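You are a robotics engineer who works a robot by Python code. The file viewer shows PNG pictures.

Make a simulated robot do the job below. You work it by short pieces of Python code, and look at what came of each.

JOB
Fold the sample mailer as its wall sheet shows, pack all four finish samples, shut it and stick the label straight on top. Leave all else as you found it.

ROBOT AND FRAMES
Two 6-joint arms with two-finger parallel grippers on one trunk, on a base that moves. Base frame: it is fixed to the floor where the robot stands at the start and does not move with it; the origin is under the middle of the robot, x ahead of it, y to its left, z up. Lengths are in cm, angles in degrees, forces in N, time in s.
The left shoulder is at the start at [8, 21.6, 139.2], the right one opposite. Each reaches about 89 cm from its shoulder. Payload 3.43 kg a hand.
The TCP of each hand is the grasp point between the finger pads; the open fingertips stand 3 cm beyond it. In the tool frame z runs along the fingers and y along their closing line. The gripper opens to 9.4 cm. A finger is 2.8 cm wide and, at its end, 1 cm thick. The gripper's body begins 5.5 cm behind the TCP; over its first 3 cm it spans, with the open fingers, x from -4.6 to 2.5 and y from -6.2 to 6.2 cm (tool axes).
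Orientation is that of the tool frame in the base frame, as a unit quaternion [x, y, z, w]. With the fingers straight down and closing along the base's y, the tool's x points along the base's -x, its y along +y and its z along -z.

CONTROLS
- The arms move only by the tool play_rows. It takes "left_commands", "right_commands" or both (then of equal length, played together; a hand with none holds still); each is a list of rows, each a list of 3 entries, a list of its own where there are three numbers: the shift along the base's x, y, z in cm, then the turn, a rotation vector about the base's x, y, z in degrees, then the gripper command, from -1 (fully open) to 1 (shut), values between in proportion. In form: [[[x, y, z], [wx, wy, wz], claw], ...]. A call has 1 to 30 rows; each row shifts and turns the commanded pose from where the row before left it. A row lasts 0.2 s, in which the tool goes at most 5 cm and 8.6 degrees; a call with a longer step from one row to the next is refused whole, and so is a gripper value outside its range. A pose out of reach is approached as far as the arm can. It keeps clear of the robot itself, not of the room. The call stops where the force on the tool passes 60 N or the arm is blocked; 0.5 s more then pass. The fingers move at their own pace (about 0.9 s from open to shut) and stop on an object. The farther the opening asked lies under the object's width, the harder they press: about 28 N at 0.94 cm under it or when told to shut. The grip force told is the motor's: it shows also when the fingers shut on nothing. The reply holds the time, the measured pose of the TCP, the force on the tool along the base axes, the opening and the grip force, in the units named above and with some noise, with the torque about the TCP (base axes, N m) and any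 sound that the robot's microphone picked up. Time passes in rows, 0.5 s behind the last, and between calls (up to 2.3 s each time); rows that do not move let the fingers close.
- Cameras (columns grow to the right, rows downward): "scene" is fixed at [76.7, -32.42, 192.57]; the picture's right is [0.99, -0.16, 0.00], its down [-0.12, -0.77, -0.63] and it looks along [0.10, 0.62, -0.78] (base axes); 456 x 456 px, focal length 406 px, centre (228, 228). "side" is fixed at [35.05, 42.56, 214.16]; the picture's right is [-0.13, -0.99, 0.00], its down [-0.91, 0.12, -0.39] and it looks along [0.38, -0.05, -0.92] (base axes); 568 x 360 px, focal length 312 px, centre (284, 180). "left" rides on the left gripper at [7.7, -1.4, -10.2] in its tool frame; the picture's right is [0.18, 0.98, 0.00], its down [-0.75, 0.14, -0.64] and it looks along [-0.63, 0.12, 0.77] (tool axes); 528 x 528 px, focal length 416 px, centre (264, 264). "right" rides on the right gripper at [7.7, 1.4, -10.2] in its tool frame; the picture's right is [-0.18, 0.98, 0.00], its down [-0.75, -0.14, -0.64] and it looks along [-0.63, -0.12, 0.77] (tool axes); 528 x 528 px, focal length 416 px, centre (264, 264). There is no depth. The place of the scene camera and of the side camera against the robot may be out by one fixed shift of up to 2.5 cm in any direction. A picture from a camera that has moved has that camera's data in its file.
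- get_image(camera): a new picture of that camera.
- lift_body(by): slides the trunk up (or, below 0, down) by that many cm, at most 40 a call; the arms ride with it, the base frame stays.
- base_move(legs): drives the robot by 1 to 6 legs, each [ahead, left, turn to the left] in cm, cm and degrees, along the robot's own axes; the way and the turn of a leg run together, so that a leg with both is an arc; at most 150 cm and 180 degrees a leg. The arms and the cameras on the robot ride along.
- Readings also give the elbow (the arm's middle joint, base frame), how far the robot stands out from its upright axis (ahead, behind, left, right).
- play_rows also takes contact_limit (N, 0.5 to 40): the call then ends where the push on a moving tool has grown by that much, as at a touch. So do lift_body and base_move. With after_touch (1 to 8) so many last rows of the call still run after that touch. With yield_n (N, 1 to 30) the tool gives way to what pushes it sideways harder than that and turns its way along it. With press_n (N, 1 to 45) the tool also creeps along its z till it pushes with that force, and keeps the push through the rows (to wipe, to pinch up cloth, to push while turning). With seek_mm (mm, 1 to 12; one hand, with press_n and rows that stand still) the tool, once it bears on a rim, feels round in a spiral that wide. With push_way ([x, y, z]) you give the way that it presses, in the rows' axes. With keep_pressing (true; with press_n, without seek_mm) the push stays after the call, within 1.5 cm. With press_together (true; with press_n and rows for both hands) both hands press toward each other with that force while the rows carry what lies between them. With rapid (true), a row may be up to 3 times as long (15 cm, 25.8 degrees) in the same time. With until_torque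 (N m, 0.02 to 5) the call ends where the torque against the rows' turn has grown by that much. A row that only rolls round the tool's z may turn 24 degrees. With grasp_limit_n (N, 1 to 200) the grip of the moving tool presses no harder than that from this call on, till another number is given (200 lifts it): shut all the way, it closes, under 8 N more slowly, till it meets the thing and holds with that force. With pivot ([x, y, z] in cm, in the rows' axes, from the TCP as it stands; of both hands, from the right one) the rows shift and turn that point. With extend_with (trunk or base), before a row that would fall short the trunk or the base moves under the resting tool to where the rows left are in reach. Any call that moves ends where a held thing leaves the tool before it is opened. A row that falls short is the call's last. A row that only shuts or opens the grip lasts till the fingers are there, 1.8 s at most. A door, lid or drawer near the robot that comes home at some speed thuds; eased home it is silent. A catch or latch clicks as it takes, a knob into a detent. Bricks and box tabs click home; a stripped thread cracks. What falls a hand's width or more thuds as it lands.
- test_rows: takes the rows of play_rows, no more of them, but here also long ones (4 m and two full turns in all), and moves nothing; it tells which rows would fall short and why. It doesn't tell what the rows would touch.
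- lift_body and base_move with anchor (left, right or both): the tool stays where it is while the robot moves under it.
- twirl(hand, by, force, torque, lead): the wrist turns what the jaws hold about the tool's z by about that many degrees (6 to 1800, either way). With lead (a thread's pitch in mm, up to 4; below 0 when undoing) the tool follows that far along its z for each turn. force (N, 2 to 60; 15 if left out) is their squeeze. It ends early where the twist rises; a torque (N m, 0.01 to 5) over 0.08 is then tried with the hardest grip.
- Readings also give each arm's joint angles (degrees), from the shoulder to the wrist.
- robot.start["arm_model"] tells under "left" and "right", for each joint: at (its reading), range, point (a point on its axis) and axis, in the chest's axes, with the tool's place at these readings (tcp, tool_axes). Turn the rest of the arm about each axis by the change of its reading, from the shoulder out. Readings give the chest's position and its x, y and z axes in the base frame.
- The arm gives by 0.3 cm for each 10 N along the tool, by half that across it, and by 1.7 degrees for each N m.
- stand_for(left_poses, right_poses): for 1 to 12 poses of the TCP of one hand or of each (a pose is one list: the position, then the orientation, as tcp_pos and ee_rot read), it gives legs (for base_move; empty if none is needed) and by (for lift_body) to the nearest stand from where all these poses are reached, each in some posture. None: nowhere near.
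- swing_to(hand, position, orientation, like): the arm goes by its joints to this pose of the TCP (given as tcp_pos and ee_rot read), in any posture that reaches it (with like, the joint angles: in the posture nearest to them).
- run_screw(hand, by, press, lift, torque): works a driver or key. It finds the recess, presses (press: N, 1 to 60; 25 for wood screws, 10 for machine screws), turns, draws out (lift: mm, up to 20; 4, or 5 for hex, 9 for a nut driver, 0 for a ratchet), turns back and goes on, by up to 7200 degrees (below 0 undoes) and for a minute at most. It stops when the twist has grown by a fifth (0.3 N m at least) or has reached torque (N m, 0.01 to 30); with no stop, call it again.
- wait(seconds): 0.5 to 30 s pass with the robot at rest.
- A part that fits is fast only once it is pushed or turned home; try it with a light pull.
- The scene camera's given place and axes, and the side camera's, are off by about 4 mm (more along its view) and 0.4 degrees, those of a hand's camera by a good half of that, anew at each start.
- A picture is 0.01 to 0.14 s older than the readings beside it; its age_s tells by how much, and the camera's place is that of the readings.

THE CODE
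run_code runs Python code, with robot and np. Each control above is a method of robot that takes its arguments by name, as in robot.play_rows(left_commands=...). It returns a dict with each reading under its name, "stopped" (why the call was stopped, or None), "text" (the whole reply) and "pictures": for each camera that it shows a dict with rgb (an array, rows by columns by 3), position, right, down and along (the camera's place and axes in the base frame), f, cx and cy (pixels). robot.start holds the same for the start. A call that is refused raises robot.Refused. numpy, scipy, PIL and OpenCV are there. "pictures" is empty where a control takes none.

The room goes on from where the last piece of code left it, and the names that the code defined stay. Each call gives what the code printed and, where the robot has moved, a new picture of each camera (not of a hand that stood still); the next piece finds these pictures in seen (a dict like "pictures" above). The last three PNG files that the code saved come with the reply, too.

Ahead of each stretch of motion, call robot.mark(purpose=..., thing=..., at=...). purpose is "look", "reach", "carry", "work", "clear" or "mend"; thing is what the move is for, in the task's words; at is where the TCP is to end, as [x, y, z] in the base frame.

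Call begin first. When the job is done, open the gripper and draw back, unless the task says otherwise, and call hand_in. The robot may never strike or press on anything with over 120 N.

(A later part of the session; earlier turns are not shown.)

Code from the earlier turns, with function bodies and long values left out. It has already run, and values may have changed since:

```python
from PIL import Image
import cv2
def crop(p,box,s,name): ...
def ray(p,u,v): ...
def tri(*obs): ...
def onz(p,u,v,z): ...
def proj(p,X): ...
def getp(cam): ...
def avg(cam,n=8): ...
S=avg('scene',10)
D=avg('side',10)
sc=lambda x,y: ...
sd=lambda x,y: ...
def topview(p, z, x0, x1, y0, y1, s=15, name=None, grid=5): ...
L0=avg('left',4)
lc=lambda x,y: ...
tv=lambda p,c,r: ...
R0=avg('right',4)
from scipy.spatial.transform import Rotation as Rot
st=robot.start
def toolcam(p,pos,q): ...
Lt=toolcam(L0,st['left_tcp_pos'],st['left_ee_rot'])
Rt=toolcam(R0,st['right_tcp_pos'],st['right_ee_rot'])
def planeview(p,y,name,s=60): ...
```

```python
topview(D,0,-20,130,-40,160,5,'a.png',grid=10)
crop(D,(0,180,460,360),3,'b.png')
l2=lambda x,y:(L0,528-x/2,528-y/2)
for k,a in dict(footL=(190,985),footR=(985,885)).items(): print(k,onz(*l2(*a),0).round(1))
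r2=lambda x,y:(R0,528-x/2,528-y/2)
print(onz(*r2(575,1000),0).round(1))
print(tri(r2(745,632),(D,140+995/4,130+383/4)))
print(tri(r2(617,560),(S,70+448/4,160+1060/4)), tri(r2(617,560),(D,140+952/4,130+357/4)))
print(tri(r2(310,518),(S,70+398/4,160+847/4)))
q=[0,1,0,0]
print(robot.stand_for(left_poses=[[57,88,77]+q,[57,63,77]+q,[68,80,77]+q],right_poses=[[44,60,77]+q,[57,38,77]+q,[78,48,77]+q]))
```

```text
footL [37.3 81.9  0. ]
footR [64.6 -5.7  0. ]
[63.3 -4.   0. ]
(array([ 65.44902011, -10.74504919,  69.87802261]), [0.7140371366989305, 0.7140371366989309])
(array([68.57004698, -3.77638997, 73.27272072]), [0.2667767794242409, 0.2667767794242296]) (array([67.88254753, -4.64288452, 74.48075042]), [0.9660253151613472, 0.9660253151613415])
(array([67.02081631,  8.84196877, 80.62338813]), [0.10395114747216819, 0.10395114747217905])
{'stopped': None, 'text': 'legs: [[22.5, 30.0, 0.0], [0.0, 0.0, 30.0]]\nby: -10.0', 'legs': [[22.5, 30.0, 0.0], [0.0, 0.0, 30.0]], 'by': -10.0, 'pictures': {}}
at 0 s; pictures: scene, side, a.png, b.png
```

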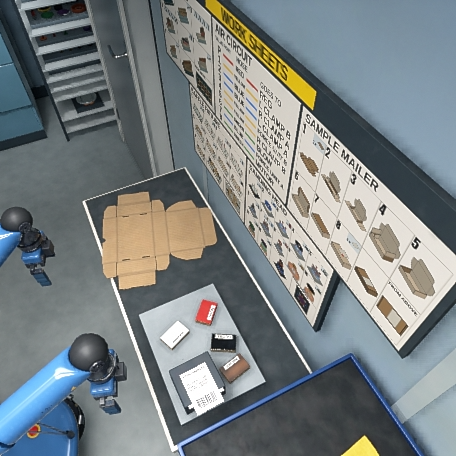

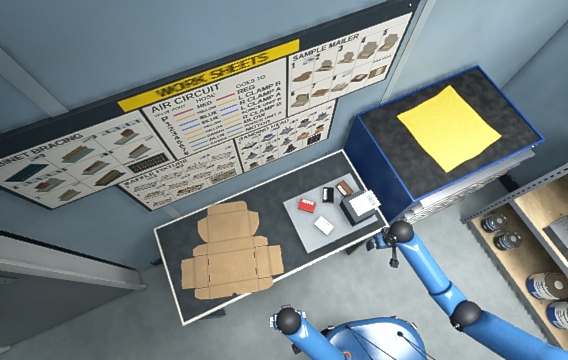

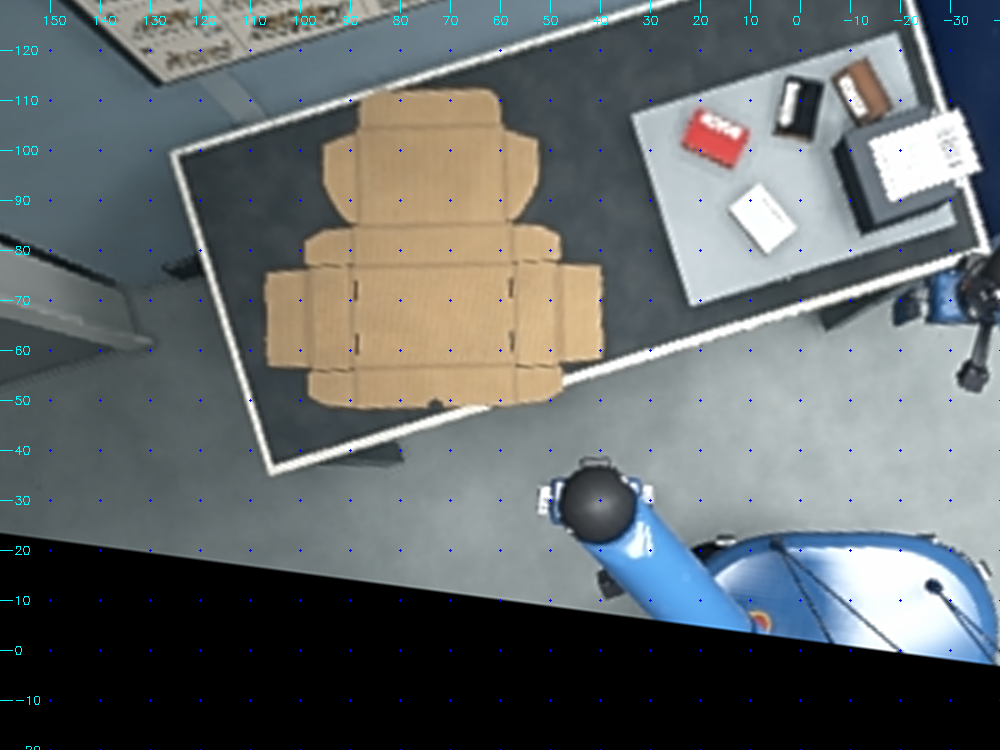

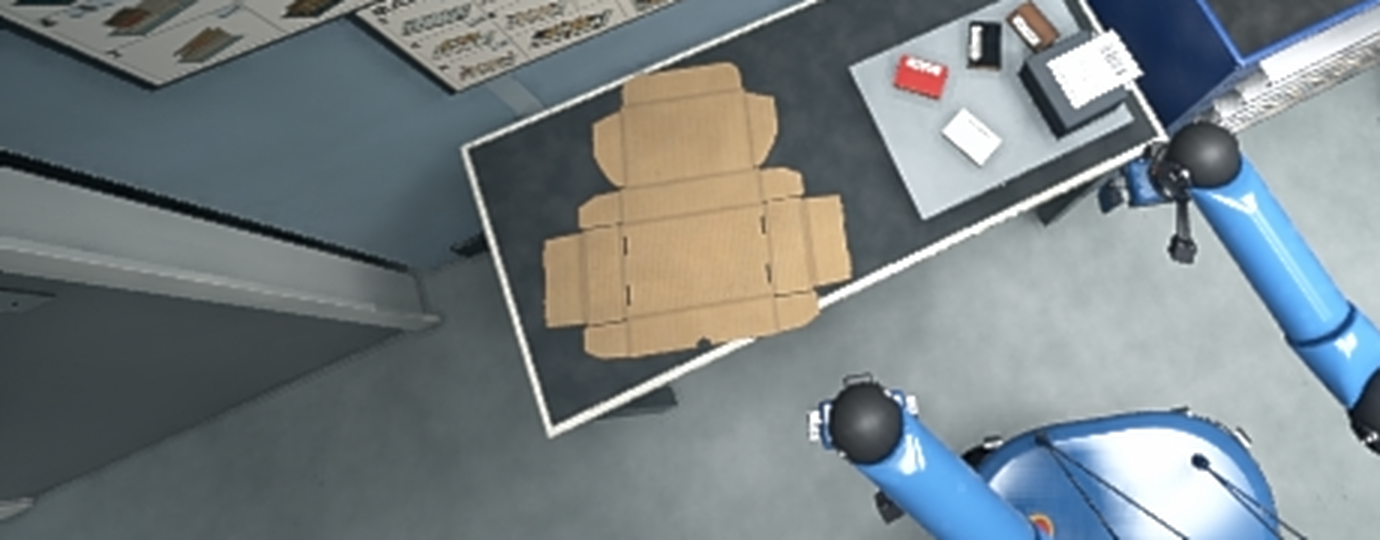

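```python
from scipy.optimize import least_squares
AM=st['arm_model']
def rv(ax,deg): return Rot.from_rotvec(np.array(ax,float)/np.linalg.norm(ax)*np.radians(deg)).as_matrix()
X_,Y_,Z_=np.eye(3)
R0m=np.array([[-1,0,0],[0,1,0],[0,0,-1.]])
def fk(h,q):
    m=AM[h];R=np.eye(3);t=np.zeros(3);pts=[]
    for i in range(7):
        p=np.array(m['point'][i]);pts.append(R@p+t)
        if i==2: continue
        Ri=rv(m['axis'][i],q[i]-m['at'][i])
        t=R@(p-Ri@p)+t;R=R@Ri
    return R@np.array(m['tcp'])+t,R@np.array(m['tool_axes']).T,pts
IDX=[0,1,3,4,5,6]
def ik(h,pos,R,chest,head,q0=None):
    m=AM[h];Rc=rv(Z_,head);p=Rc.T@(np.array(pos)-np.array(chest));Rr=Rc.T@R
    lo=np.array(m['range'])[IDX,0];hi=np.array(m['range'])[IDX,1]
    if q0 is None:q0=[0,25,0,70,0,-90,0]
    def f(x):
        q=np.zeros(7);q[IDX]=x;a,b,_=fk(h,q)
        return np.r_[a-p,20*Rot.from_matrix(b@Rr.T).as_rotvec()]
    s=least_squares(f,np.clip(np.array(q0,float)[IDX],lo+1,hi-1),bounds=(lo,hi),max_nfev=60)
    q=np.zeros(7);q[IDX]=s.x
    return q,np.linalg.norm(s.fun),np.minimum(s.x-lo,hi-s.x).min()
def ori(yaw=0,lx=0,ly=0):
    # tool down, yawed; then the wrist leans toward +x by lx and toward +y by ly
    return rv(X_,-ly)@rv(Y_,lx)@rv(Z_,yaw)@R0m
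def tcp_from_tip(tip,R,off=(0,0,3)): return np.array(tip,float)-R@np.array(off,float)
keys=[('left',(57,67,73),ori(-90,0,25)),('left',(54,64,73),ori(0,-25,0)),('right',(47,57,73),ori(90,-10,0)),('right',(56,57,77),ori(90,-10,0)),
('right',(80,51,73),ori(0,0,-5)),('right',(62,55,88),ori(0,0,-45)),('right',(57,44,73),ori(0,0,-5)),('left',(57,84,73),ori(0,0,5)),('right',(57,60,73),ori(90,0,-25)),('left',(57,72,74),ori(0,0,-20)),('right',(57,55,74),ori(0,0,20)),
('left',(64,76,90),ori(0,0,45)),('right',(85,8.5,75),ori(20,0,0)),('right',(80,27.5,75),ori(0,0,0))]
for b in [(12,58,0,122),(14,56,0,124),(18,52,10,124),(20,48,15,124),(22,44,17,124)]:
    out=[]
    for h,tp,R in keys:
        q,e,mg=ik(h,tcp_from_tip(tp,R),R,(b[0],b[1],b[3]),b[2]);out.append('%s%.0f/%.0f/%.0f'%('!' if e>.1 else '',q[3],q[5],mg))
    print(b,out)
```

```text
(12, 58, 0, 122) ['107/-108/7', '121/-91/24', '121/-108/7', '113/-113/2', '40/-88/27', '109/-113/2', '110/-114/1', '!110/-115/0', '103/-101/14', '!105/-115/0', '!94/-115/0', '!106/-115/0', '!12/-69/10', '48/-95/20']
(14, 56, 0, 124) ['108/-106/9', '122/-86/25', '118/-105/10', '112/-110/5', '44/-87/28', '111/-110/5', '110/-111/4', '110/-113/2', '102/-96/19', '!107/-115/0', '!91/-115/0', '!107/-115/0', '!12/-69/10', '55/-96/19']
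(18, 52, 10, 124) ['108/-108/7', '124/-85/23', '122/-107/8', '119/-112/3', '70/-99/16', '125/-109/6', '121/-111/4', '108/-113/2', '112/-94/21', '!108/-115/0', '!101/-115/0', '!106/-115/0', '47/-92/23', '81/-107/8']
(20, 48, 15, 124) ['108/-111/4', '126/-83/21', '120/-109/6', '119/-113/2', '78/-101/14', '130/-106/9', '124/-110/5', '106/-113/2', '114/-92/23', '110/-114/1', '!102/-115/0', '!103/-115/0', '65/-100/15', '90/-110/5']
(22, 44, 17, 124) ['108/-114/1', '129/-81/18', '116/-110/5', '116/-114/1', '80/-101/14', '132/-102/13', '125/-109/6', '105/-113/2', '113/-89/26', '113/-112/3', '!98/-115/0', '!102/-115/0', '77/-105/10', '96/-112/3']
at 0 s; pictures: none, as the robot has not moved
```

```python
for b in [(14,58,0,132),(14,58,0,139),(18,54,10,132),(18,54,10,139),(20,50,15,133),(20,50,15,139)]:
    out=[]
    for h,tp,R in keys:
        q,e,mg=ik(h,tcp_from_tip(tp,R),R,(b[0],b[1],b[3]),b[2]);out.append('%s%.0f/%.0f/%.0f'%('!' if e>.1 else '',q[3],q[5],mg))
    print(b,out)
print(fk('left',[0,0,0,0,0,0,0]))
# base outline from the side camera at a few heights
for z in (20,30,40):
    print(z,[onz(D,u/3,180+v/3,z).round(0)[:2].tolist() for u,v in [(975,475),(1030,437),(1100,418),(1180,412),(1230,432),(1265,475),(1275,530)]])
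```

```text
(14, 58, 0, 132) ['95/-92/23', '107/-73/40', '107/-90/25', '103/-96/19', '!12/-63/10', '102/-103/12', '98/-97/18', '98/-99/16', '90/-84/31', '92/-104/11', '80/-106/9', '!97/-115/0', '!12/-58/10', '30/-76/28']
(14, 58, 0, 139) ['80/-80/35', '93/-61/54', '94/-78/37', '91/-84/31', '!12/-53/10', '92/-94/21', '84/-84/31', '84/-86/29', '75/-72/43', '78/-92/23', '65/-93/22', '87/-109/6', '!12/-49/10', '!12/-57/10']
(18, 54, 10, 132) ['95/-94/21', '110/-72/37', '111/-92/23', '110/-98/17', '56/-85/30', '116/-101/14', '109/-96/19', '97/-99/16', '101/-82/33', '95/-103/12', '89/-110/5', '!96/-115/0', '!12/-66/10', '67/-92/23']
(18, 54, 10, 139) ['81/-82/33', '95/-60/52', '98/-80/35', '98/-85/30', '30/-65/28', '105/-92/23', '96/-84/31', '83/-86/29', '86/-70/45', '81/-91/24', '75/-98/17', '85/-112/3', '!12/-55/10', '49/-77/38']
(20, 50, 15, 133) ['93/-95/20', '110/-68/37', '108/-92/23', '109/-97/18', '63/-86/29', '119/-95/20', '111/-93/22', '93/-97/18', '101/-77/38', '95/-100/15', '88/-110/5', '!92/-115/0', '42/-81/34', '76/-94/21']
(20, 50, 15, 139) ['80/-85/30', '97/-57/49', '96/-81/34', '98/-86/29', '45/-72/43', '110/-87/28', '99/-83/32', '81/-86/29', '88/-67/48', '83/-90/25', '75/-99/16', '81/-114/1', '!12/-59/10', '63/-83/32']
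(array([  8.0102416 ,  21.55535064, -88.4750856 ]), array([[-1.00000165e+00,  4.23065080e-05,  2.59736812e-04],
       [ 4.19826996e-05,  1.00000042e+00, -1.63240781e-05],
       [-2.59557597e-04, -1.48730776e-05, -1.00000127e+00]]), [array([ 7.97, 21.55, 10.21]), array([7.96984205e+00, 2.15516270e+01, 2.00001311e-02]), array([  7.97214372,  21.55090409, -10.84628231]), array([ 11.68704136,  21.55425314, -36.2205217 ]), array([  7.99019133,  21.55376348, -46.38636153]), array([  8.00165503,  21.55119096, -67.97506372]), array([  8.0083377 ,  21.5582695 , -74.97507124])])
20 [[18.0, 22.0], [23.0, 10.0], [25.0, -4.0], [24.0, -19.0], [19.0, -27.0], [11.0, -32.0], [2.0, -31.0]]
30 [[19.0, 23.0], [24.0, 12.0], [25.0, -1.0], [24.0, -16.0], [20.0, -24.0], [12.0, -28.0], [4.0, -27.0]]
40 [[20.0, 24.0], [24.0, 14.0], [26.0, 1.0], [25.0, -13.0], [21.0, -20.0], [14.0, -24.0], [6.0, -23.0]]
at 0 s; pictures: none, as the robot has not moved
```

```python
def leg_to(cur,goal):
    th=np.radians(goal[2]-cur[2]);d=rv(Z_,-cur[2])[:2,:2]@(np.array(goal[:2])-np.array(cur[:2]))
    V=np.eye(2) if abs(th)<1e-4 else np.array([[np.sin(th),-(1-np.cos(th))],[1-np.cos(th),np.sin(th)]])/th
    a=np.linalg.solve(V,d);return [float(a[0]),float(a[1]),float(np.degrees(th))]
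lg=leg_to(st['robot x, y, heading'],(19,51,14));print(lg)
robot.mark(purpose='reach',thing='sample mailer blank',at=[69.7,66.7,94.3])
r=robot.base_move(legs=[lg]);print(r['text'])
```

```text
[25.018892700761448, 48.0119910319654, 13.6]
clock: 3.7
left_tcp_pos: [39.5, 99.97, 91.93]
left_ee_rot: [-0.126, 0.992, 0.0, 0.001]
left_force: [-0.3, -0.1, 0.3]
left_wrist_torque: [0.01, 0.02, 0.01]
left_width: 9.41
left_grip_force: 0.2
left_joint angles: [42.0, -3.1, 0.0, 117.6, 0.1, -114.4, -42.0]
left_elbow: [22.7, 74.4, 102.48]
right_tcp_pos: [69.98, 66.53, 94.38]
right_ee_rot: [-0.127, 0.992, 0.0, 0.0]
right_force: [0.0, -0.1, -0.3]
right_wrist_torque: [-0.01, 0.0, 0.0]
right_width: 9.38
right_grip_force: 0.1
right_joint angles: [-28.7, 27.4, 0.0, 80.4, 0.0, -107.8, 28.7]
right_elbow: [47.05, 44.98, 108.51]
trunk travel left (down, up): [-72.3, 11.7]
robot x, y, heading: [19.53, 50.6, 14.6]
stands out: [58.2, 40.9, 49.3, 36.5]
chest position: [19.41, 50.36, 139.18]
chest axes: [[0.9682, 0.2501, -0.0004], [-0.2501, 0.9682, -0.0003], [0.0004, 0.0004, 1.0]]
at 4 s; pictures: scene, right, left, side
```

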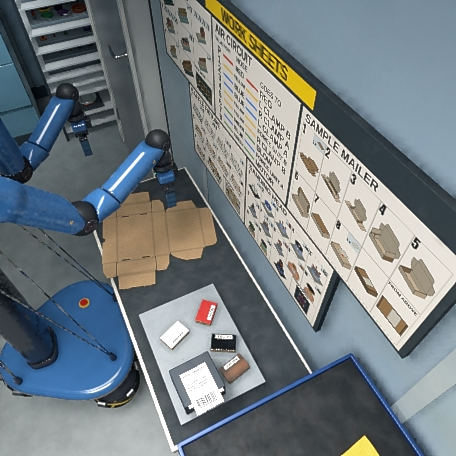

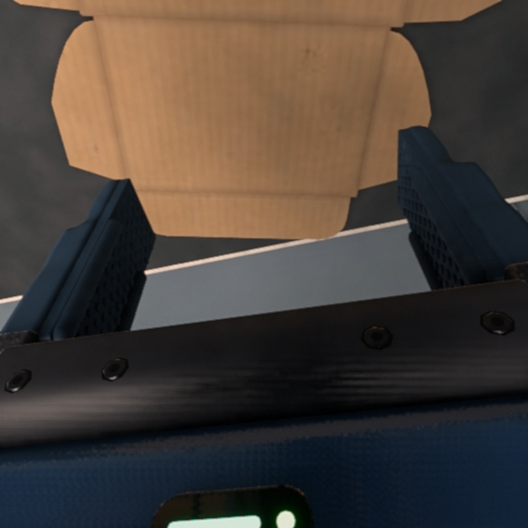

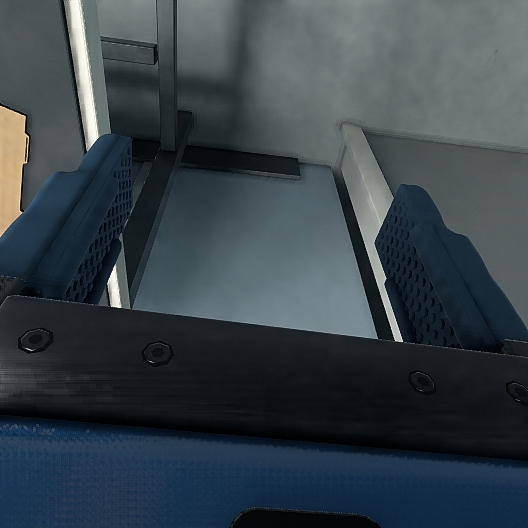

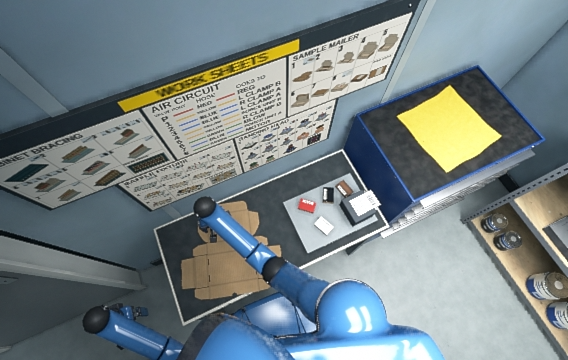

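```python
from scipy.spatial.transform import Slerp
LAST={};CMD={};GR={'left':-1.0,'right':-1.0}
def upd(r):
    LAST.update({k:v for k,v in r.items() if k not in('pictures',)});return r
def meas(h): return np.array(LAST[h+'_tcp_pos'],float),Rot.from_quat(LAST[h+'_ee_rot']).as_matrix()
def sync(*hs):
    for h in hs or('left','right'): CMD[h]=meas(h)
upd(r);sync()
def claw(w): return float(np.clip(1-2*w/9.4,-1,1))
def seg(p0,R0_,p1,R1,g0,g1,v=4.0,w=7.5,n=None):
    a=np.degrees(Rot.from_matrix(R1@R0_.T).magnitude())
    n=n or max(1,int(np.ceil(max(np.linalg.norm(p1-p0)/v,a/w))))
    sl=Slerp([0,1],Rot.from_matrix([R0_,R1]))
    return [(p0+(p1-p0)*(i/n),sl(i/n).as_matrix(),g0+(g1-g0)*i/n) for i in range(1,n+1)]
def path(h,wps,v=4.0,w=7.5,start=None):
    # wps: (pos,R,claw or None[,dict])
    p,R=start[:2] if start else CMD[h];g=start[2] if start else GR[h];out=[]
    for wp in wps:
        p1=np.array(wp[0],float);R1=wp[1] if wp[1] is not None else R;g1=wp[2] if len(wp)>2 and wp[2] is not None else g
        kw=dict(v=v,w=w);kw.update(wp[3] if len(wp)>3 else {})
        out+=seg(p,R,p1,R1,g,g1,**kw);p,R,g=p1,R1,g1
    return out
def smooth(h,ps,k=1):
    # round the corners of a free-air path; the end stays
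    P=np.array([CMD[h][0]]+[p[0] for p in ps]+[ps[-1][0]]);ps=ps+[ps[-1]]
    for _ in range(k): P[1:-1]=.25*P[:-2]+.5*P[1:-1]+.25*P[2:]
    return [(P[i+1],ps[i][1],ps[i][2]) for i in range(len(ps))]
def rows(h,ps,start=None):
    p,R=start or CMD[h];out=[]
    for p1,R1,g in ps:
        out.append([[float(a) for a in p1-p],[float(a) for a in np.degrees(Rot.from_matrix(R1@R.T).as_rotvec())],float(g)]);p,R=p1,R1
    return out
def tip(h,off=(0,0,3)):
    p,R=meas(h);return p+R@np.array(off,float)
def report(r,hs):
    for h in hs:
        p,R=meas(h)
        print(h,'tcp',p.round(2),'tip',tip(h).round(2),'err',(p-CMD[h][0]).round(2),'%.1fdeg'%np.degrees(Rot.from_matrix(R@CMD[h][1].T).magnitude()),'F',r[h+'_force'],'T',r[h+'_wrist_torque'],'w',r[h+'_width'],'gf',r[h+'_grip_force'],'q',r[h+'_joint angles'])
    ex=[l for l in r['text'].split('\n') if not l.startswith(('left_','right_','trunk travel','robot x','stands out','chest'))]
    print('stopped:',r['stopped'],'|',' | '.join(ex))
def play(left=None,right=None,quiet=False,test=False,**kw):
    d={h:list(ps) for h,ps in(('left',left),('right',right)) if ps}
    n=max(len(p) for p in d.values())
    for h in d: d[h]+= [d[h][-1]]*(n-len(d[h]))
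    if test:
        t=robot.test_rows(**{h+'_commands':rows(h,d[h][:30]) for h in d});print(t['text']);return t
    for i in range(0,n,30):
        r=upd(robot.play_rows(**{h+'_commands':rows(h,d[h][i:i+30]) for h in d},**kw))
        for h in d: CMD[h]=d[h][i:i+30][-1][:2];GR[h]=d[h][i:i+30][-1][2]
        if not quiet or r['stopped']: report(r,d)
        if r['stopped'] or 'press_n' in kw or 'yield_n' in kw: sync(*d)
        if r['stopped']: break
    return r
def chk(h,ps,every=1):
    ch=LAST['chest position'];hd=LAST['robot x, y, heading'][2];q=LAST[h+'_joint angles'];o=[]
    for p,R,g in ps[::every]+[ps[-1]]:
        q,e,mg=ik(h,p,R,ch,hd,q);o.append((e,mg))
    print(h,'n',len(ps),'max err %.2f min margin %.0f'%(max(a for a,b in o),min(b for a,b in o)),q.round(0))
RA=avg('right',4)
RH=ori(0,-12,15)
pl=path('left',[(tcp_from_tip((55.5,70,82),RH),RH,1)],v=3.5)
RF=ori(90,-8,0)
pr=path('right',[(tcp_from_tip((46,56,82),RF),RF,claw(5))],v=3.5)
pl=smooth('left',pl);pr=smooth('right',pr)
# left arrives after the right hand has gone
pl=path('left',[(tcp_from_tip((55.5,70,82),RH),RH,1,dict(n=len(pr)))]);pl=smooth('left',pl)
chk('left',pl);chk('right',pr)
play(pl,pr,test=True)
```

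```text
left n 13 max err 0.00 min margin 2 [ -9. -10.   0. 109.  16. -88.  -3.]
right n 12 max err 0.00 min margin 6 [-53. -14.   0. 115.  -7. -97. -24.]
every row is in reach
at 4 s; pictures: scene, side
```

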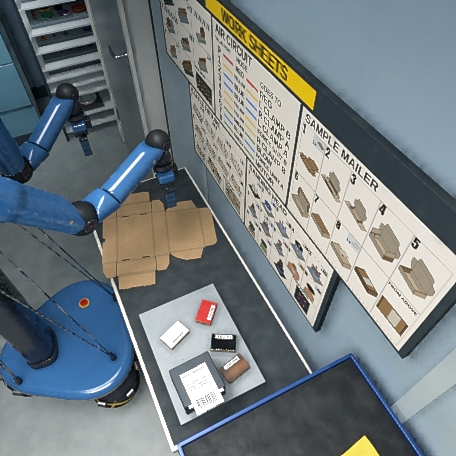

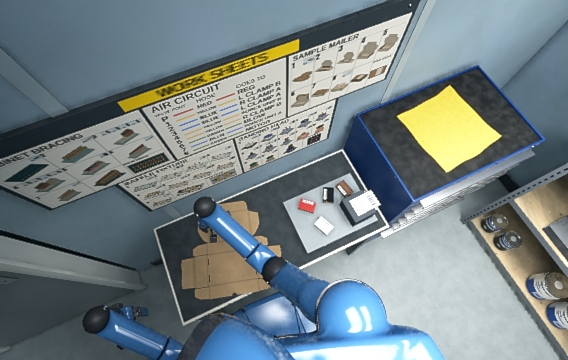

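```python
robot.mark(purpose='reach',thing='mailer bottom and front wall',at=[float(a) for a in pr[-1][0]])
r=play(pl,pr)
RB=avg('right',4);LB=avg('left',4)
a=topview(RA,73,40,92,38,90,16);b=topview(RB,73,40,92,38,90,16);c=topview(LB,73,40,92,38,90,16)
Image.fromarray(a).save('a.png');Image.fromarray(b).save('b.png');Image.fromarray(c).save('c.png')
```

```text
left tcp [55.1  70.64 84.93] tip [55.72 69.89 82.09] err [ 0.22 -0.12  0.1 ] 0.3deg F [-0.4, 0.4, 0.0] T [0.0, 0.06, 0.01] w 0.0 gf 22.1 q [-9.1, -10.3, 0.0, 109.7, 15.5, -88.6, -2.4]
right tcp [45.57 55.97 84.9 ] tip [45.99 55.97 81.93] err [-0.01 -0.03 -0.07] 0.3deg F [0.6, -0.7, -0.2] T [0.01, -0.01, 0.0] w 5.02 gf 0.1 q [-53.3, -14.2, 0.0, 114.7, -7.6, -97.5, -23.2]
stopped: None | clock: 6.8 | left joints allow a turn about the tool's z of: [170.0, -170.0] | right joints allow a turn about the tool's z of: [190.0, -140.0]
at 7 s; pictures: scene, right, left, side, a.png, b.png, c.png
```

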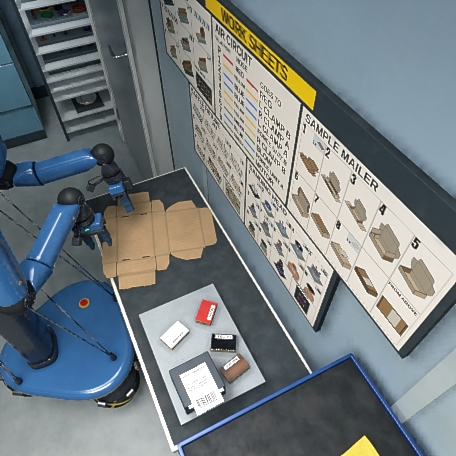

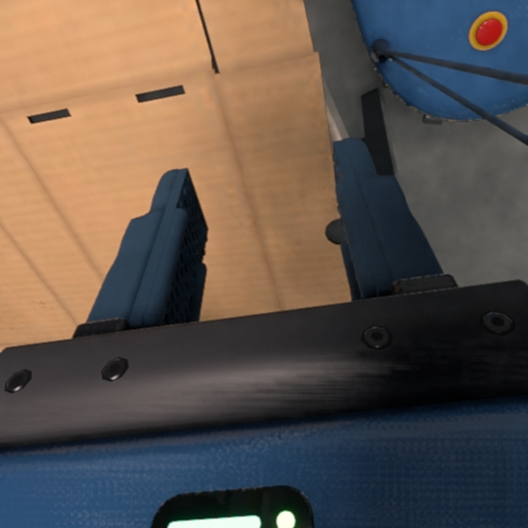

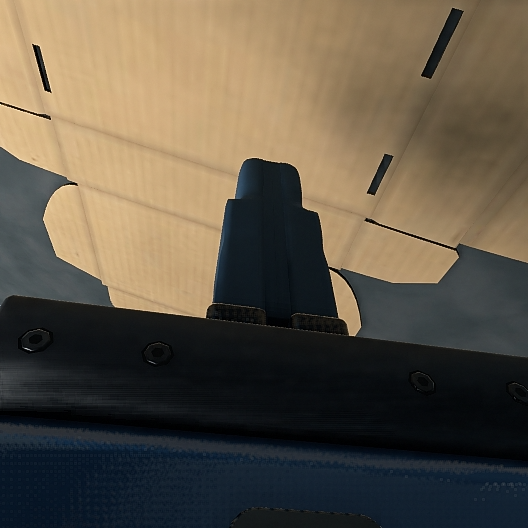

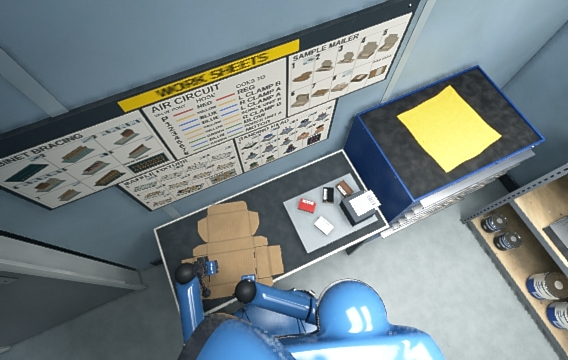

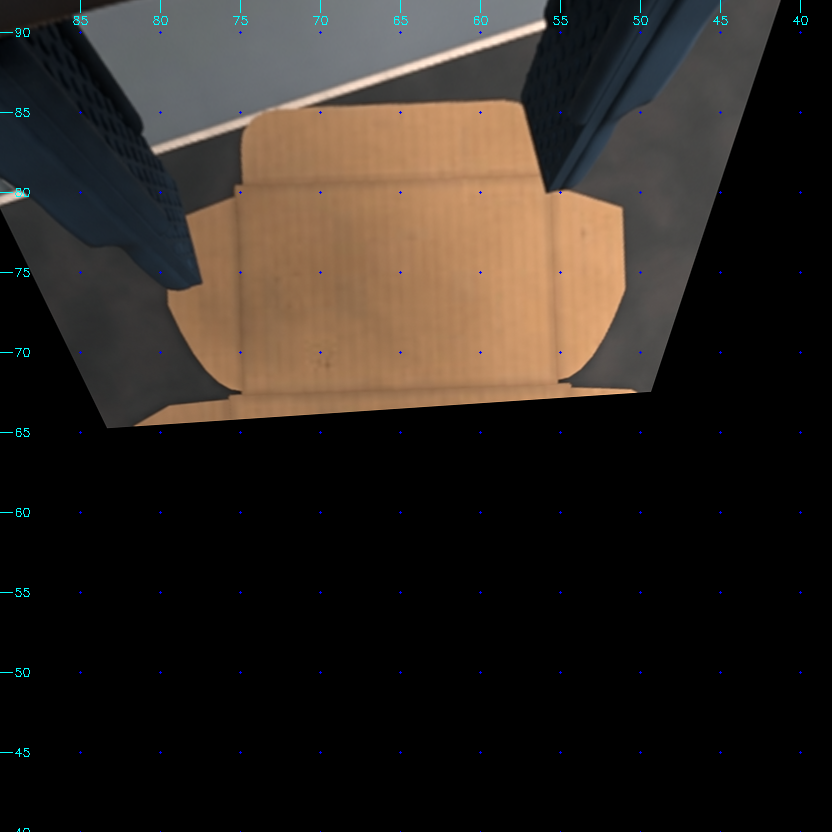

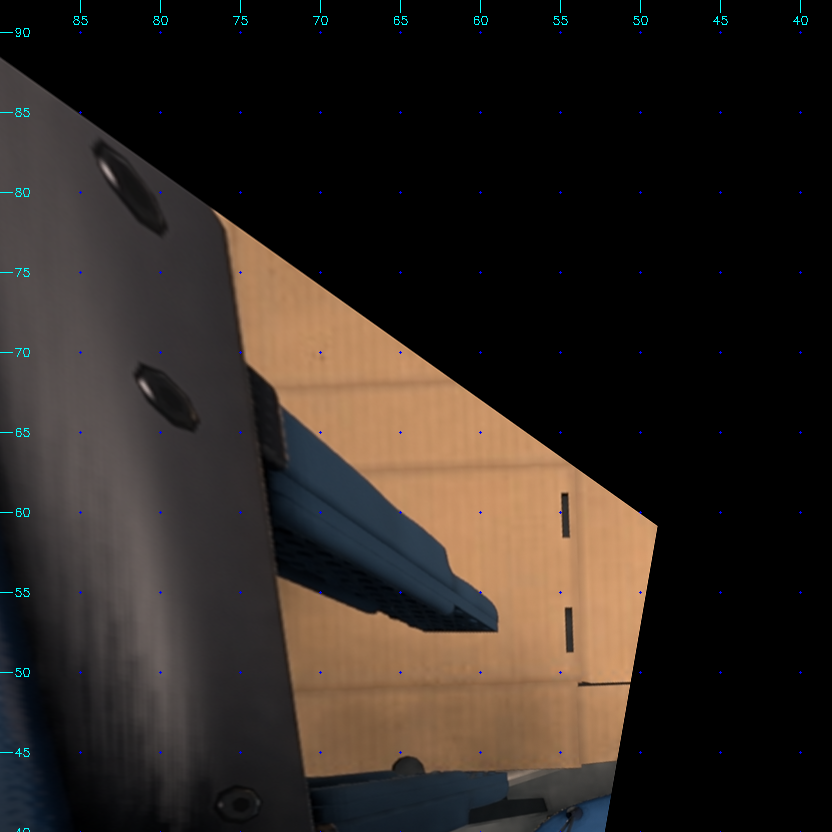

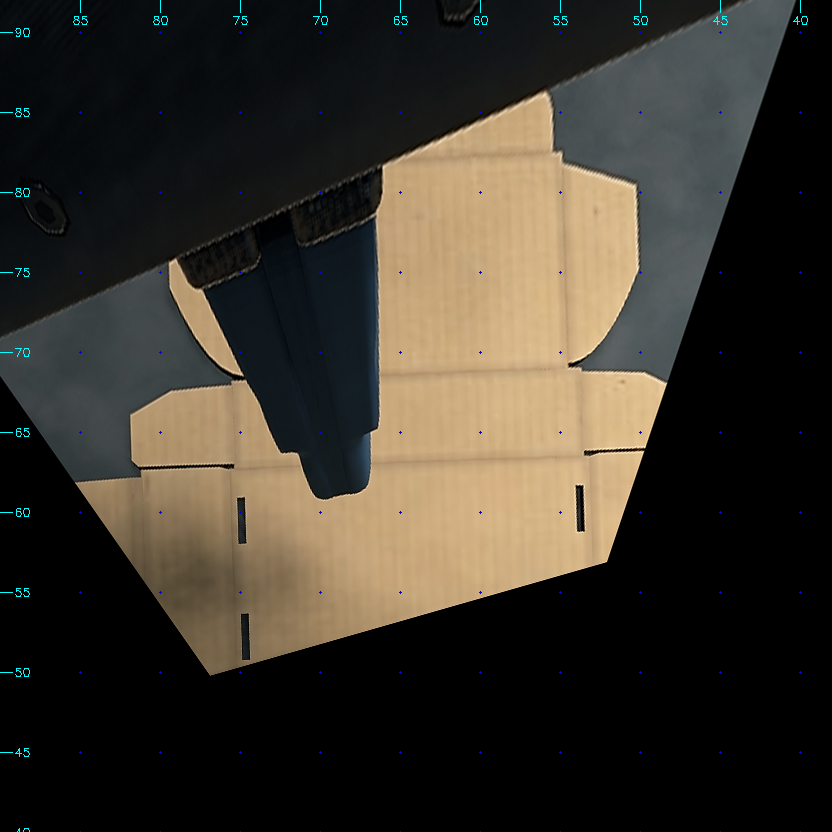

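```python
robot.mark(purpose='reach',thing='mailer bottom, to hold it down',at=[54.4,70.8,76.8])
pl=path('left',[(tcp_from_tip((55,70,76.2),RH),RH,1,dict(v=3))])
r=play(pl,quiet=True)
LC=avg('left',3)
pl=path('left',[(tcp_from_tip((55,70,72.5),RH),RH,1,dict(v=0.25))])
r=play(pl,contact_limit=4)
```

```text
left tcp [54.43 70.71 77.21] tip [55.05 69.96 74.37] err [ 0.05 -0.05  1.88] 0.3deg F [1.3, 0.2, 1.4] T [-0.02, 0.01, 0.0] w 0.0 gf 21.4 q [-9.0, -10.3, 0.0, 95.7, 16.1, -75.1, -6.4]
stopped: stopped in row 10 (left hand): the force on the tool changed by as much as was asked; the commanded pose now lies on the row's line, as far along as the tool got | clock: 10.1 | left joints allow a turn about the tool's z of: [160.0, -180.0] | stopped in row 10 (left hand): the force on the tool changed by as much as was asked; the commanded pose now lies on the row's line, as far along as the tool got
at 10 s; pictures: scene, left, side
```

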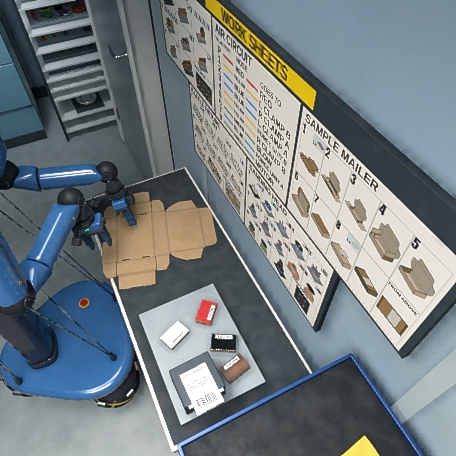

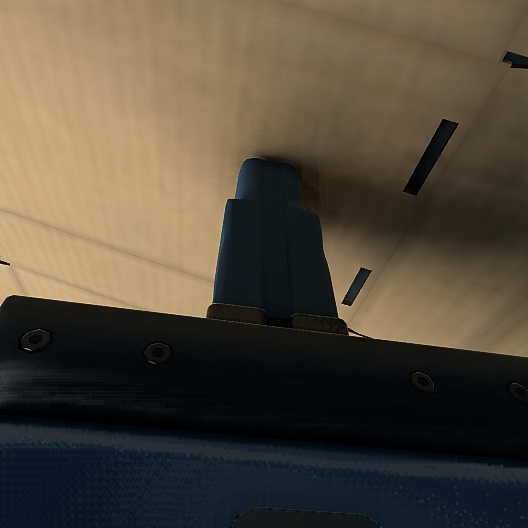

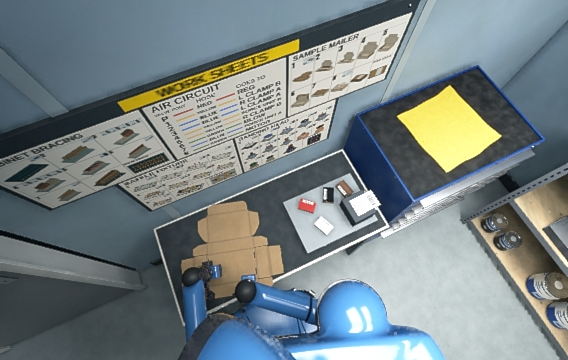

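```python
def hold(h,n=15,k=4):
    ps=[(CMD[h][0],CMD[h][1],GR[h])]*k
    return play(**{h:ps},press_n=n,keep_pressing=True,push_way=[0,0,-1])
robot.mark(purpose='work',thing='hold the mailer bottom down',at=[54.4,70.7,77.0])
r=hold('left')
ZF=73.9
a=topview(RA,ZF,40,90,42,88,20,grid=2);b=topview(RB,ZF,40,70,46,72,32,grid=2);c=topview(LB,ZF,46,88,46,86,24,grid=2)
Image.fromarray(a).save('a.png');Image.fromarray(b).save('b.png');Image.fromarray(c).save('c.png')
```

```text
left tcp [54.49 70.77 77.03] tip [55.11 70.02 74.19] err [ 0.06  0.06 -0.18] 0.2deg F [-1.9, 0.8, 14.1] T [-0.07, 0.15, 0.01] w 0.0 gf 21.8 q [-8.9, -10.1, 0.0, 95.1, 16.2, -74.8, -6.6]
stopped: None | clock: 11.1 | left joints allow a turn about the tool's z of: [160.0, -180.0]
at 11 s; pictures: scene, side, a.png, b.png, c.png
```

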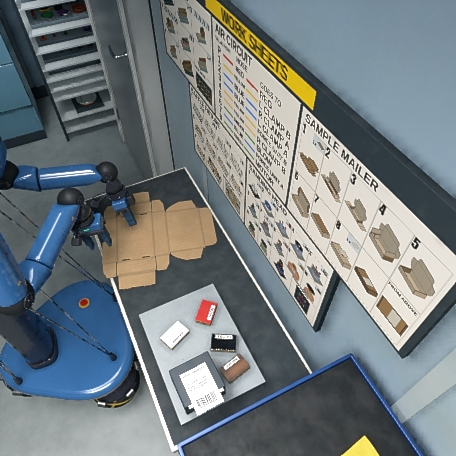

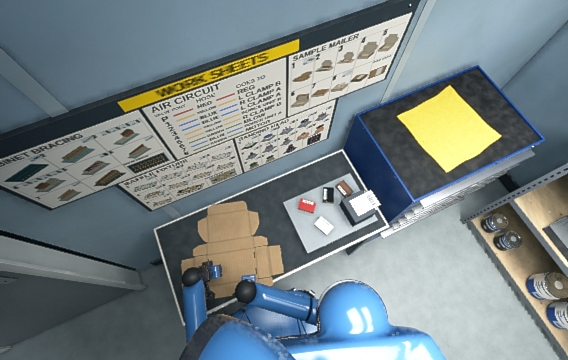

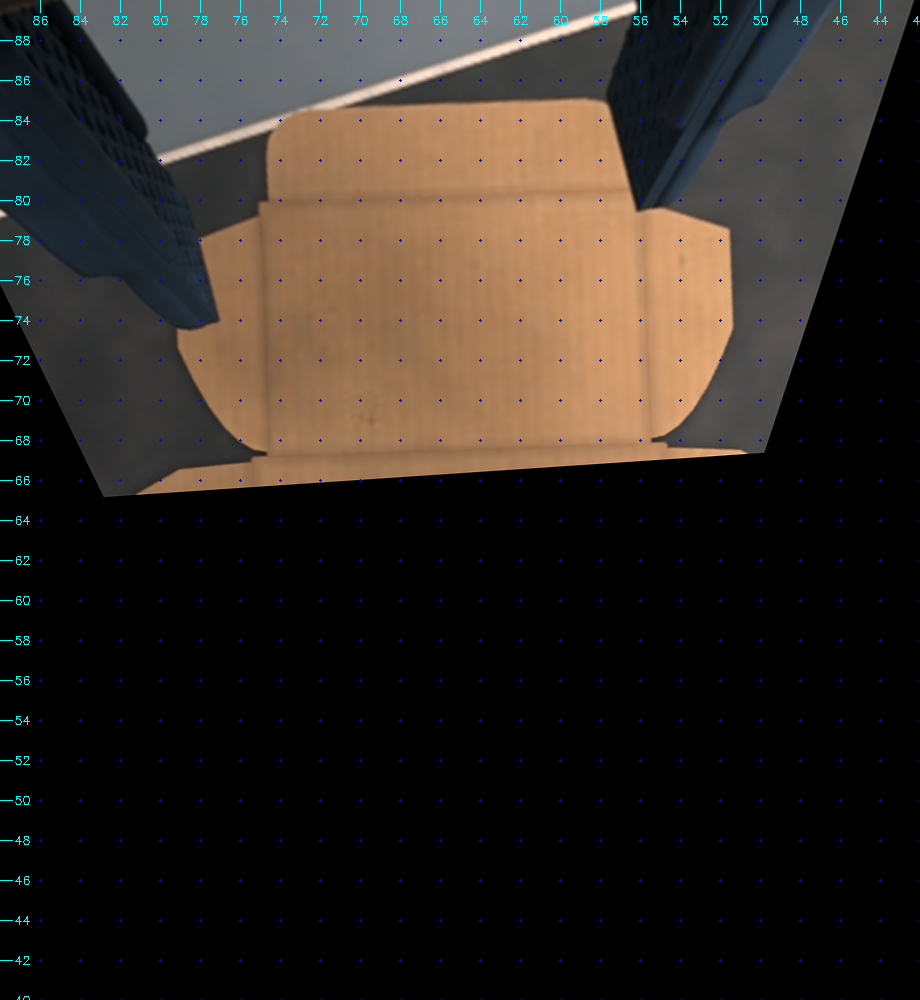

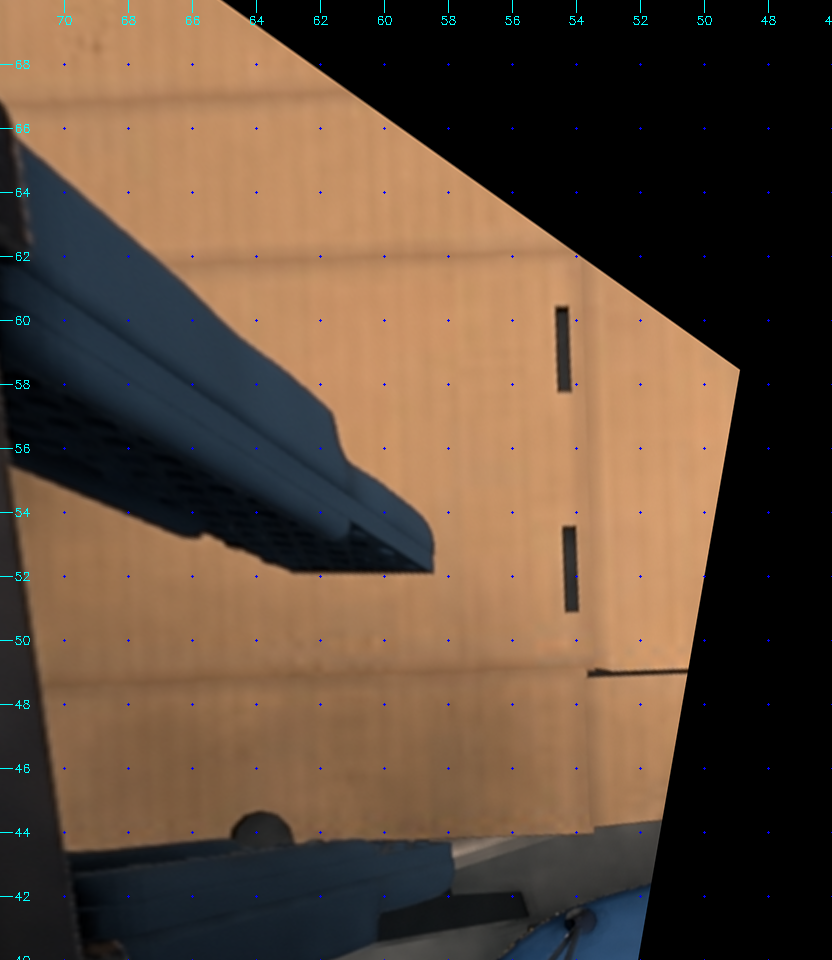

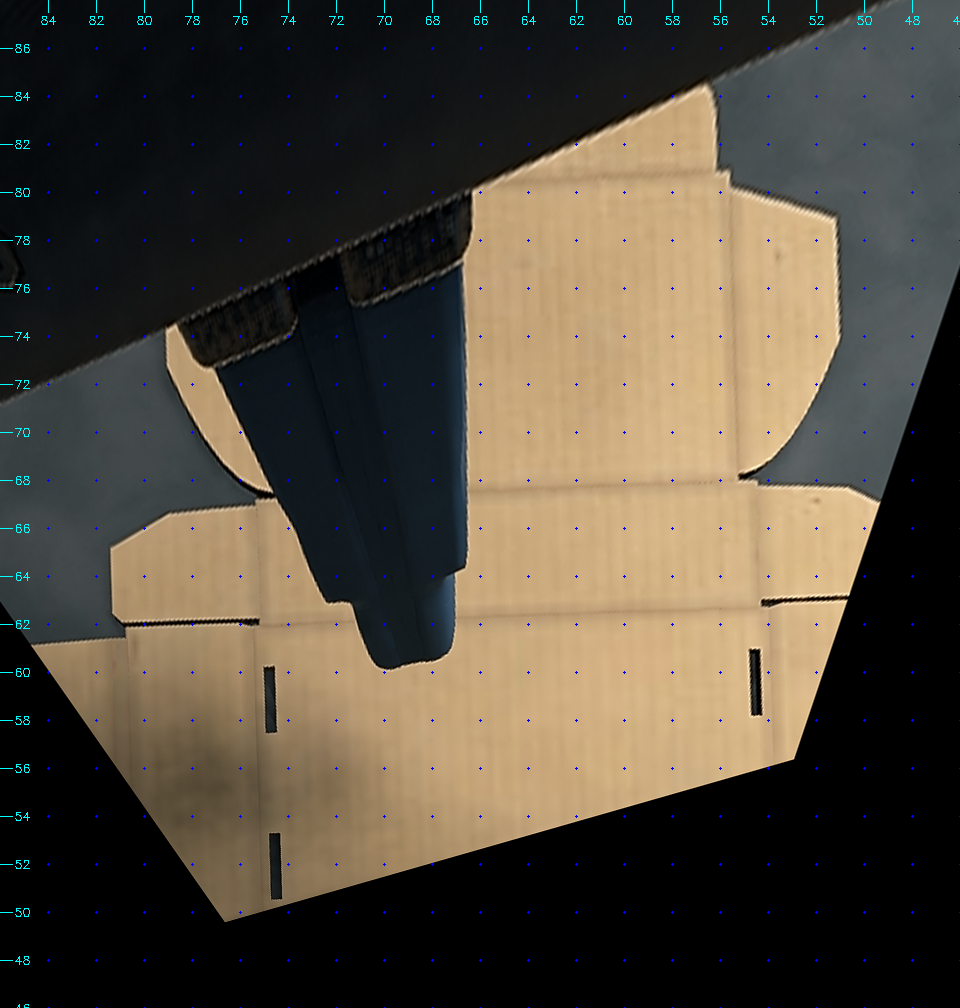

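```python
BOX=dict(c=np.array([55.6,64.45,ZF]),yaw=1.7)
def B(u,v,w=0): return BOX['c']+rv(Z_,BOX['yaw'])@np.array([u,v,w],float)
def toB(p): return rv(Z_,-BOX['yaw'])@(np.array(p,float)-BOX['c'])
def bori(yaw=0,lx=0,ly=0): return rv(Z_,BOX['yaw'])@ori(yaw,lx,ly)
RF=bori(90,-20,0);offF=np.array([0,2.5,2.5])  # point on the front finger's pad, 0.5 cm above its end
print((RF@offF).round(2))
pr=path('right',[(tcp_from_tip(B(-13.0,-10.2,3),RF,offF),RF,claw(5),dict(v=2.5)),(tcp_from_tip(B(-12.7,-10.2,-0.1),RF,offF),RF,claw(5),dict(v=1.5))])
chk('right',pr);t=play(right=pr,test=True)
if 'every row' in t['text']:
    robot.mark(purpose='reach',thing='front wall edge',at=[float(a) for a in pr[-1][0]])
    r=play(right=pr)
    RC=avg('right',3)
    r=play(right=path('right',[(tcp_from_tip(B(-11.2,-10.2,-0.1),RF,offF),RF,claw(5),dict(v=0.15))]),contact_limit=2.5)
    print(toB(tip('right',offF)).round(2),r['left_force'])
```

```text
[-1.49 -0.04 -3.2 ]
right n 6 max err 0.00 min margin 23 [-62. -19.   0. 102. -20. -79. -12.]
right hand would fall short: row 3 (row 3: the arm would meet the robot's body; short by 0.6 cm and 1.0 degrees; no clear posture reaches the last pose from here; it does with the base 0.0 cm ahead and 10.0 to the left; it does with the tool turned by [-10.0, 10.0, -4.0] degrees about the base axes; with extend_with the robot looks for a place from which the rows are in reach)
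at 11 s; pictures: scene, side
```

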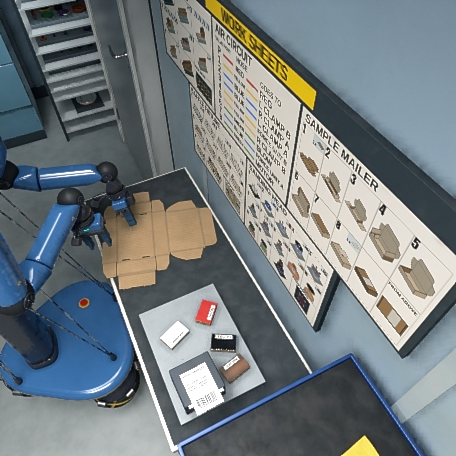

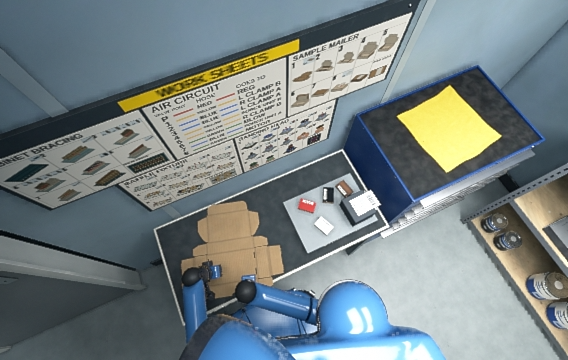

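```python
RF=bori(90,-12,0);WF=7;offF=np.array([0,WF/2,2.5])
pr=path('right',[(tcp_from_tip(B(-12.8,-10.2,3),RF,offF),RF,claw(WF),dict(v=2.5)),(tcp_from_tip(B(-12.6,-10.2,-0.1),RF,offF),RF,claw(WF),dict(v=1.5))])
chk('right',pr);t=play(right=pr,test=True)
if 'every row' in t['text']:
    robot.mark(purpose='reach',thing='front wall edge',at=[float(a) for a in pr[-1][0]])
    r=play(right=pr)
    RC=avg('right',3)
    r=play(right=path('right',[(tcp_from_tip(B(-11.2,-10.2,-0.1),RF,offF),RF,claw(WF),dict(v=0.15))]),contact_limit=2.5)
    print(toB(tip('right',offF)).round(2),r['left_force'])
```

```text
right n 6 max err 0.00 min margin 22 [-52. -17.   0. 102. -11. -80. -23.]
every row is in reach
right tcp [45.99 53.96 77.04] tip [46.61 53.96 74.11] err [-0.22 -0.01  0.07] 0.7deg F [-0.2, -0.4, 0.4] T [-0.01, -0.01, 0.0] w 7.0 gf 0.1 q [-53.1, -16.7, 0.0, 102.0, -11.2, -80.9, -22.4]
stopped: None | clock: 12.6 | right joints allow a turn about the tool's z of: [190.0, -150.0]
right tcp [46.89 53.64 77.  ] tip [47.51 53.63 74.06] err [-0.72 -0.37  0.03] 0.7deg F [-1.8, 0.7, 1.2] T [-0.01, 0.04, 0.0] w 7.02 gf 0.9 q [-51.0, -16.3, 0.0, 101.7, -10.9, -80.6, -24.5]
stopped: stopped in row 9 (right hand): the force on the tool changed by as much as was asked; the commanded pose now lies on the row's line, as far along as the tool got | clock: 14.9 | right joints allow a turn about the tool's z of: [190.0, -140.0] | stopped in row 9 (right hand): the force on the tool changed by as much as was asked; the commanded pose now lies on the row's line, as far along as the tool got
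[-11.93 -10.54  -0.07] [-2.1, 0.1, 14.3]
at 15 s; pictures: scene, right, side
```

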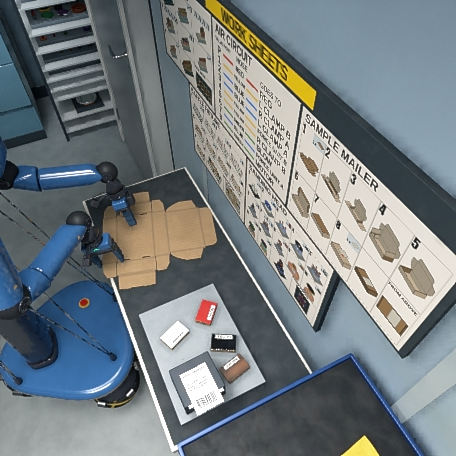

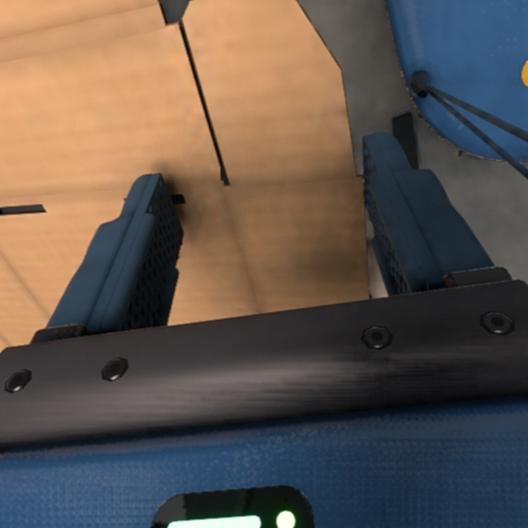

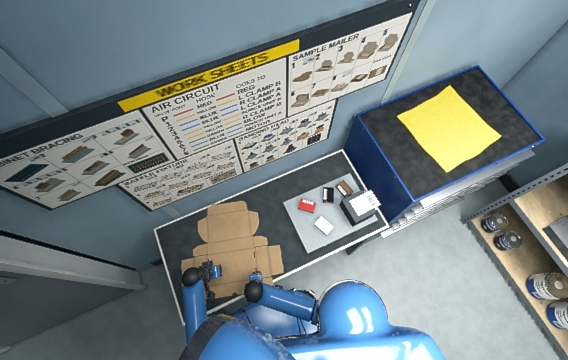

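```python
def arcF(al,Rr,v): 
    a=np.radians(al);return B(-6.62-Rr*np.cos(a),v,-0.08+Rr*np.sin(a))
robot.mark(purpose='work',thing='fold the front wall up',at=[float(a) for a in tcp_from_tip(arcF(40,4.7,-10),RF,offF)])
wps=[(tcp_from_tip(arcF(al,Rr,-10.4),RF,offF),RF,claw(WF),dict(n=1)) for al,Rr in[(2,5.2),(5,5.15),(9,5.12),(14,5.1),(20,5.05),(26,5.0),(33,4.9),(40,4.75)]]
r=play(right=path('right',wps));print(toB(tip('right',offF)).round(2),r['left_force'])
```

```text
right tcp [48.81 53.85 80.01] tip [49.44 53.9  77.08] err [ 0.25  0.01 -0.04] 0.8deg F [0.5, 0.1, -0.3] T [-0.01, 0.01, 0.01] w 7.01 gf 0.0 q [-47.4, -16.0, 0.0, 106.9, -10.2, -84.6, -29.9]
stopped: None | clock: 17.0 | right joints allow a turn about the tool's z of: [200.0, -140.0]
[ -9.99 -10.4    2.93] [-1.3, -0.4, 13.9]
at 17 s; pictures: scene, right, side
```

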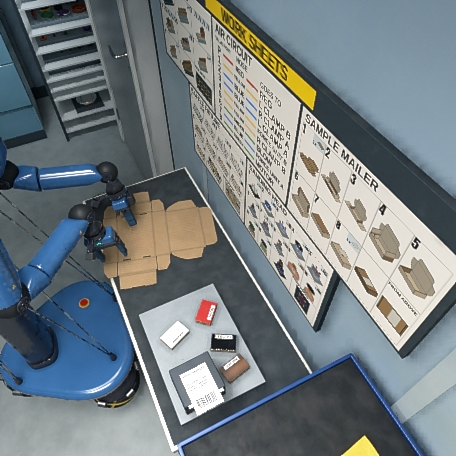

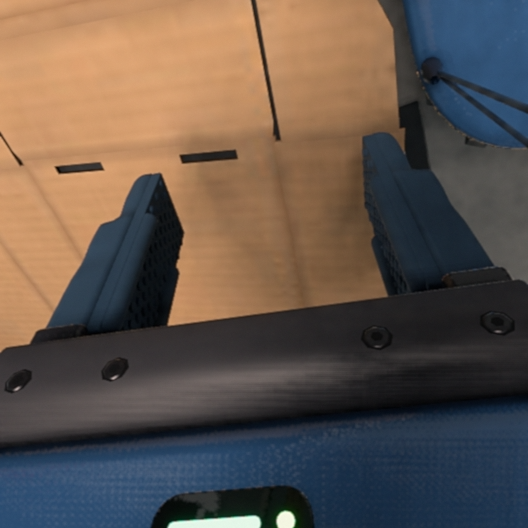

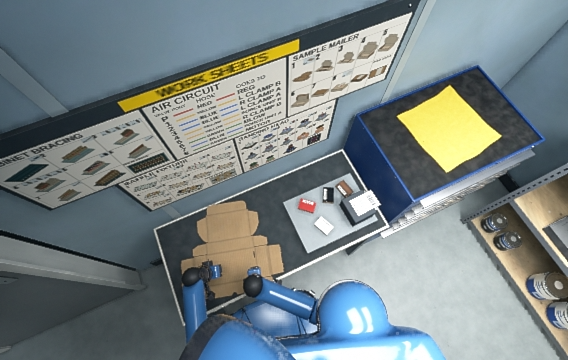

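```python
RD=avg('right',4)
def boxview(p,w,u0,u1,v0,v1,s=40,grid=1,name=None):
    W=int((v1-v0)*s);Hh=int((u1-u0)*s)
    vv,uu=np.meshgrid(v1-(np.arange(W)+.5)/s,u1-(np.arange(Hh)+.5)/s)
    X=BOX['c']+np.stack([uu,vv,np.full_like(uu,w)],-1)@rv(Z_,BOX['yaw']).T
    uv=proj(p,X).astype(np.float32)
    im=cv2.remap(np.asarray(p['rgb'],np.float32),uv[...,0]-0.5,uv[...,1]-0.5,cv2.INTER_CUBIC).clip(0,255).astype(np.uint8).copy()
    for x in np.arange(np.ceil(u0/grid)*grid,u1,grid):
        rr=int((u1-x)*s);cv2.putText(im,'%g'%x,(2,rr+4),0,0.4,(0,255,255),1)
        for y in np.arange(np.ceil(v0/grid)*grid,v1,grid): cv2.circle(im,(int((v1-y)*s),rr),1,(0,0,255),-1)
    for y in np.arange(np.ceil(v0/grid)*grid,v1,grid): cv2.putText(im,'%g'%y,(int((v1-y)*s)-8,12),0,0.4,(0,255,255),1)
    if name: Image.fromarray(im).save(name)
    return im
Image.fromarray(np.hstack([boxview(p,0,-15,-1,-18,-6) for p in(RB,RC,RD)])).save('a.png')
Sn=avg('scene',6);Dn=avg('side',6)
Image.fromarray(np.hstack([topview(Dn,74.5,38,60,38,85,16),topview(D,74.5,38,60,38,85,16)])).save('b.png')
```

```text
at 17 s; pictures: a.png, b.png
```

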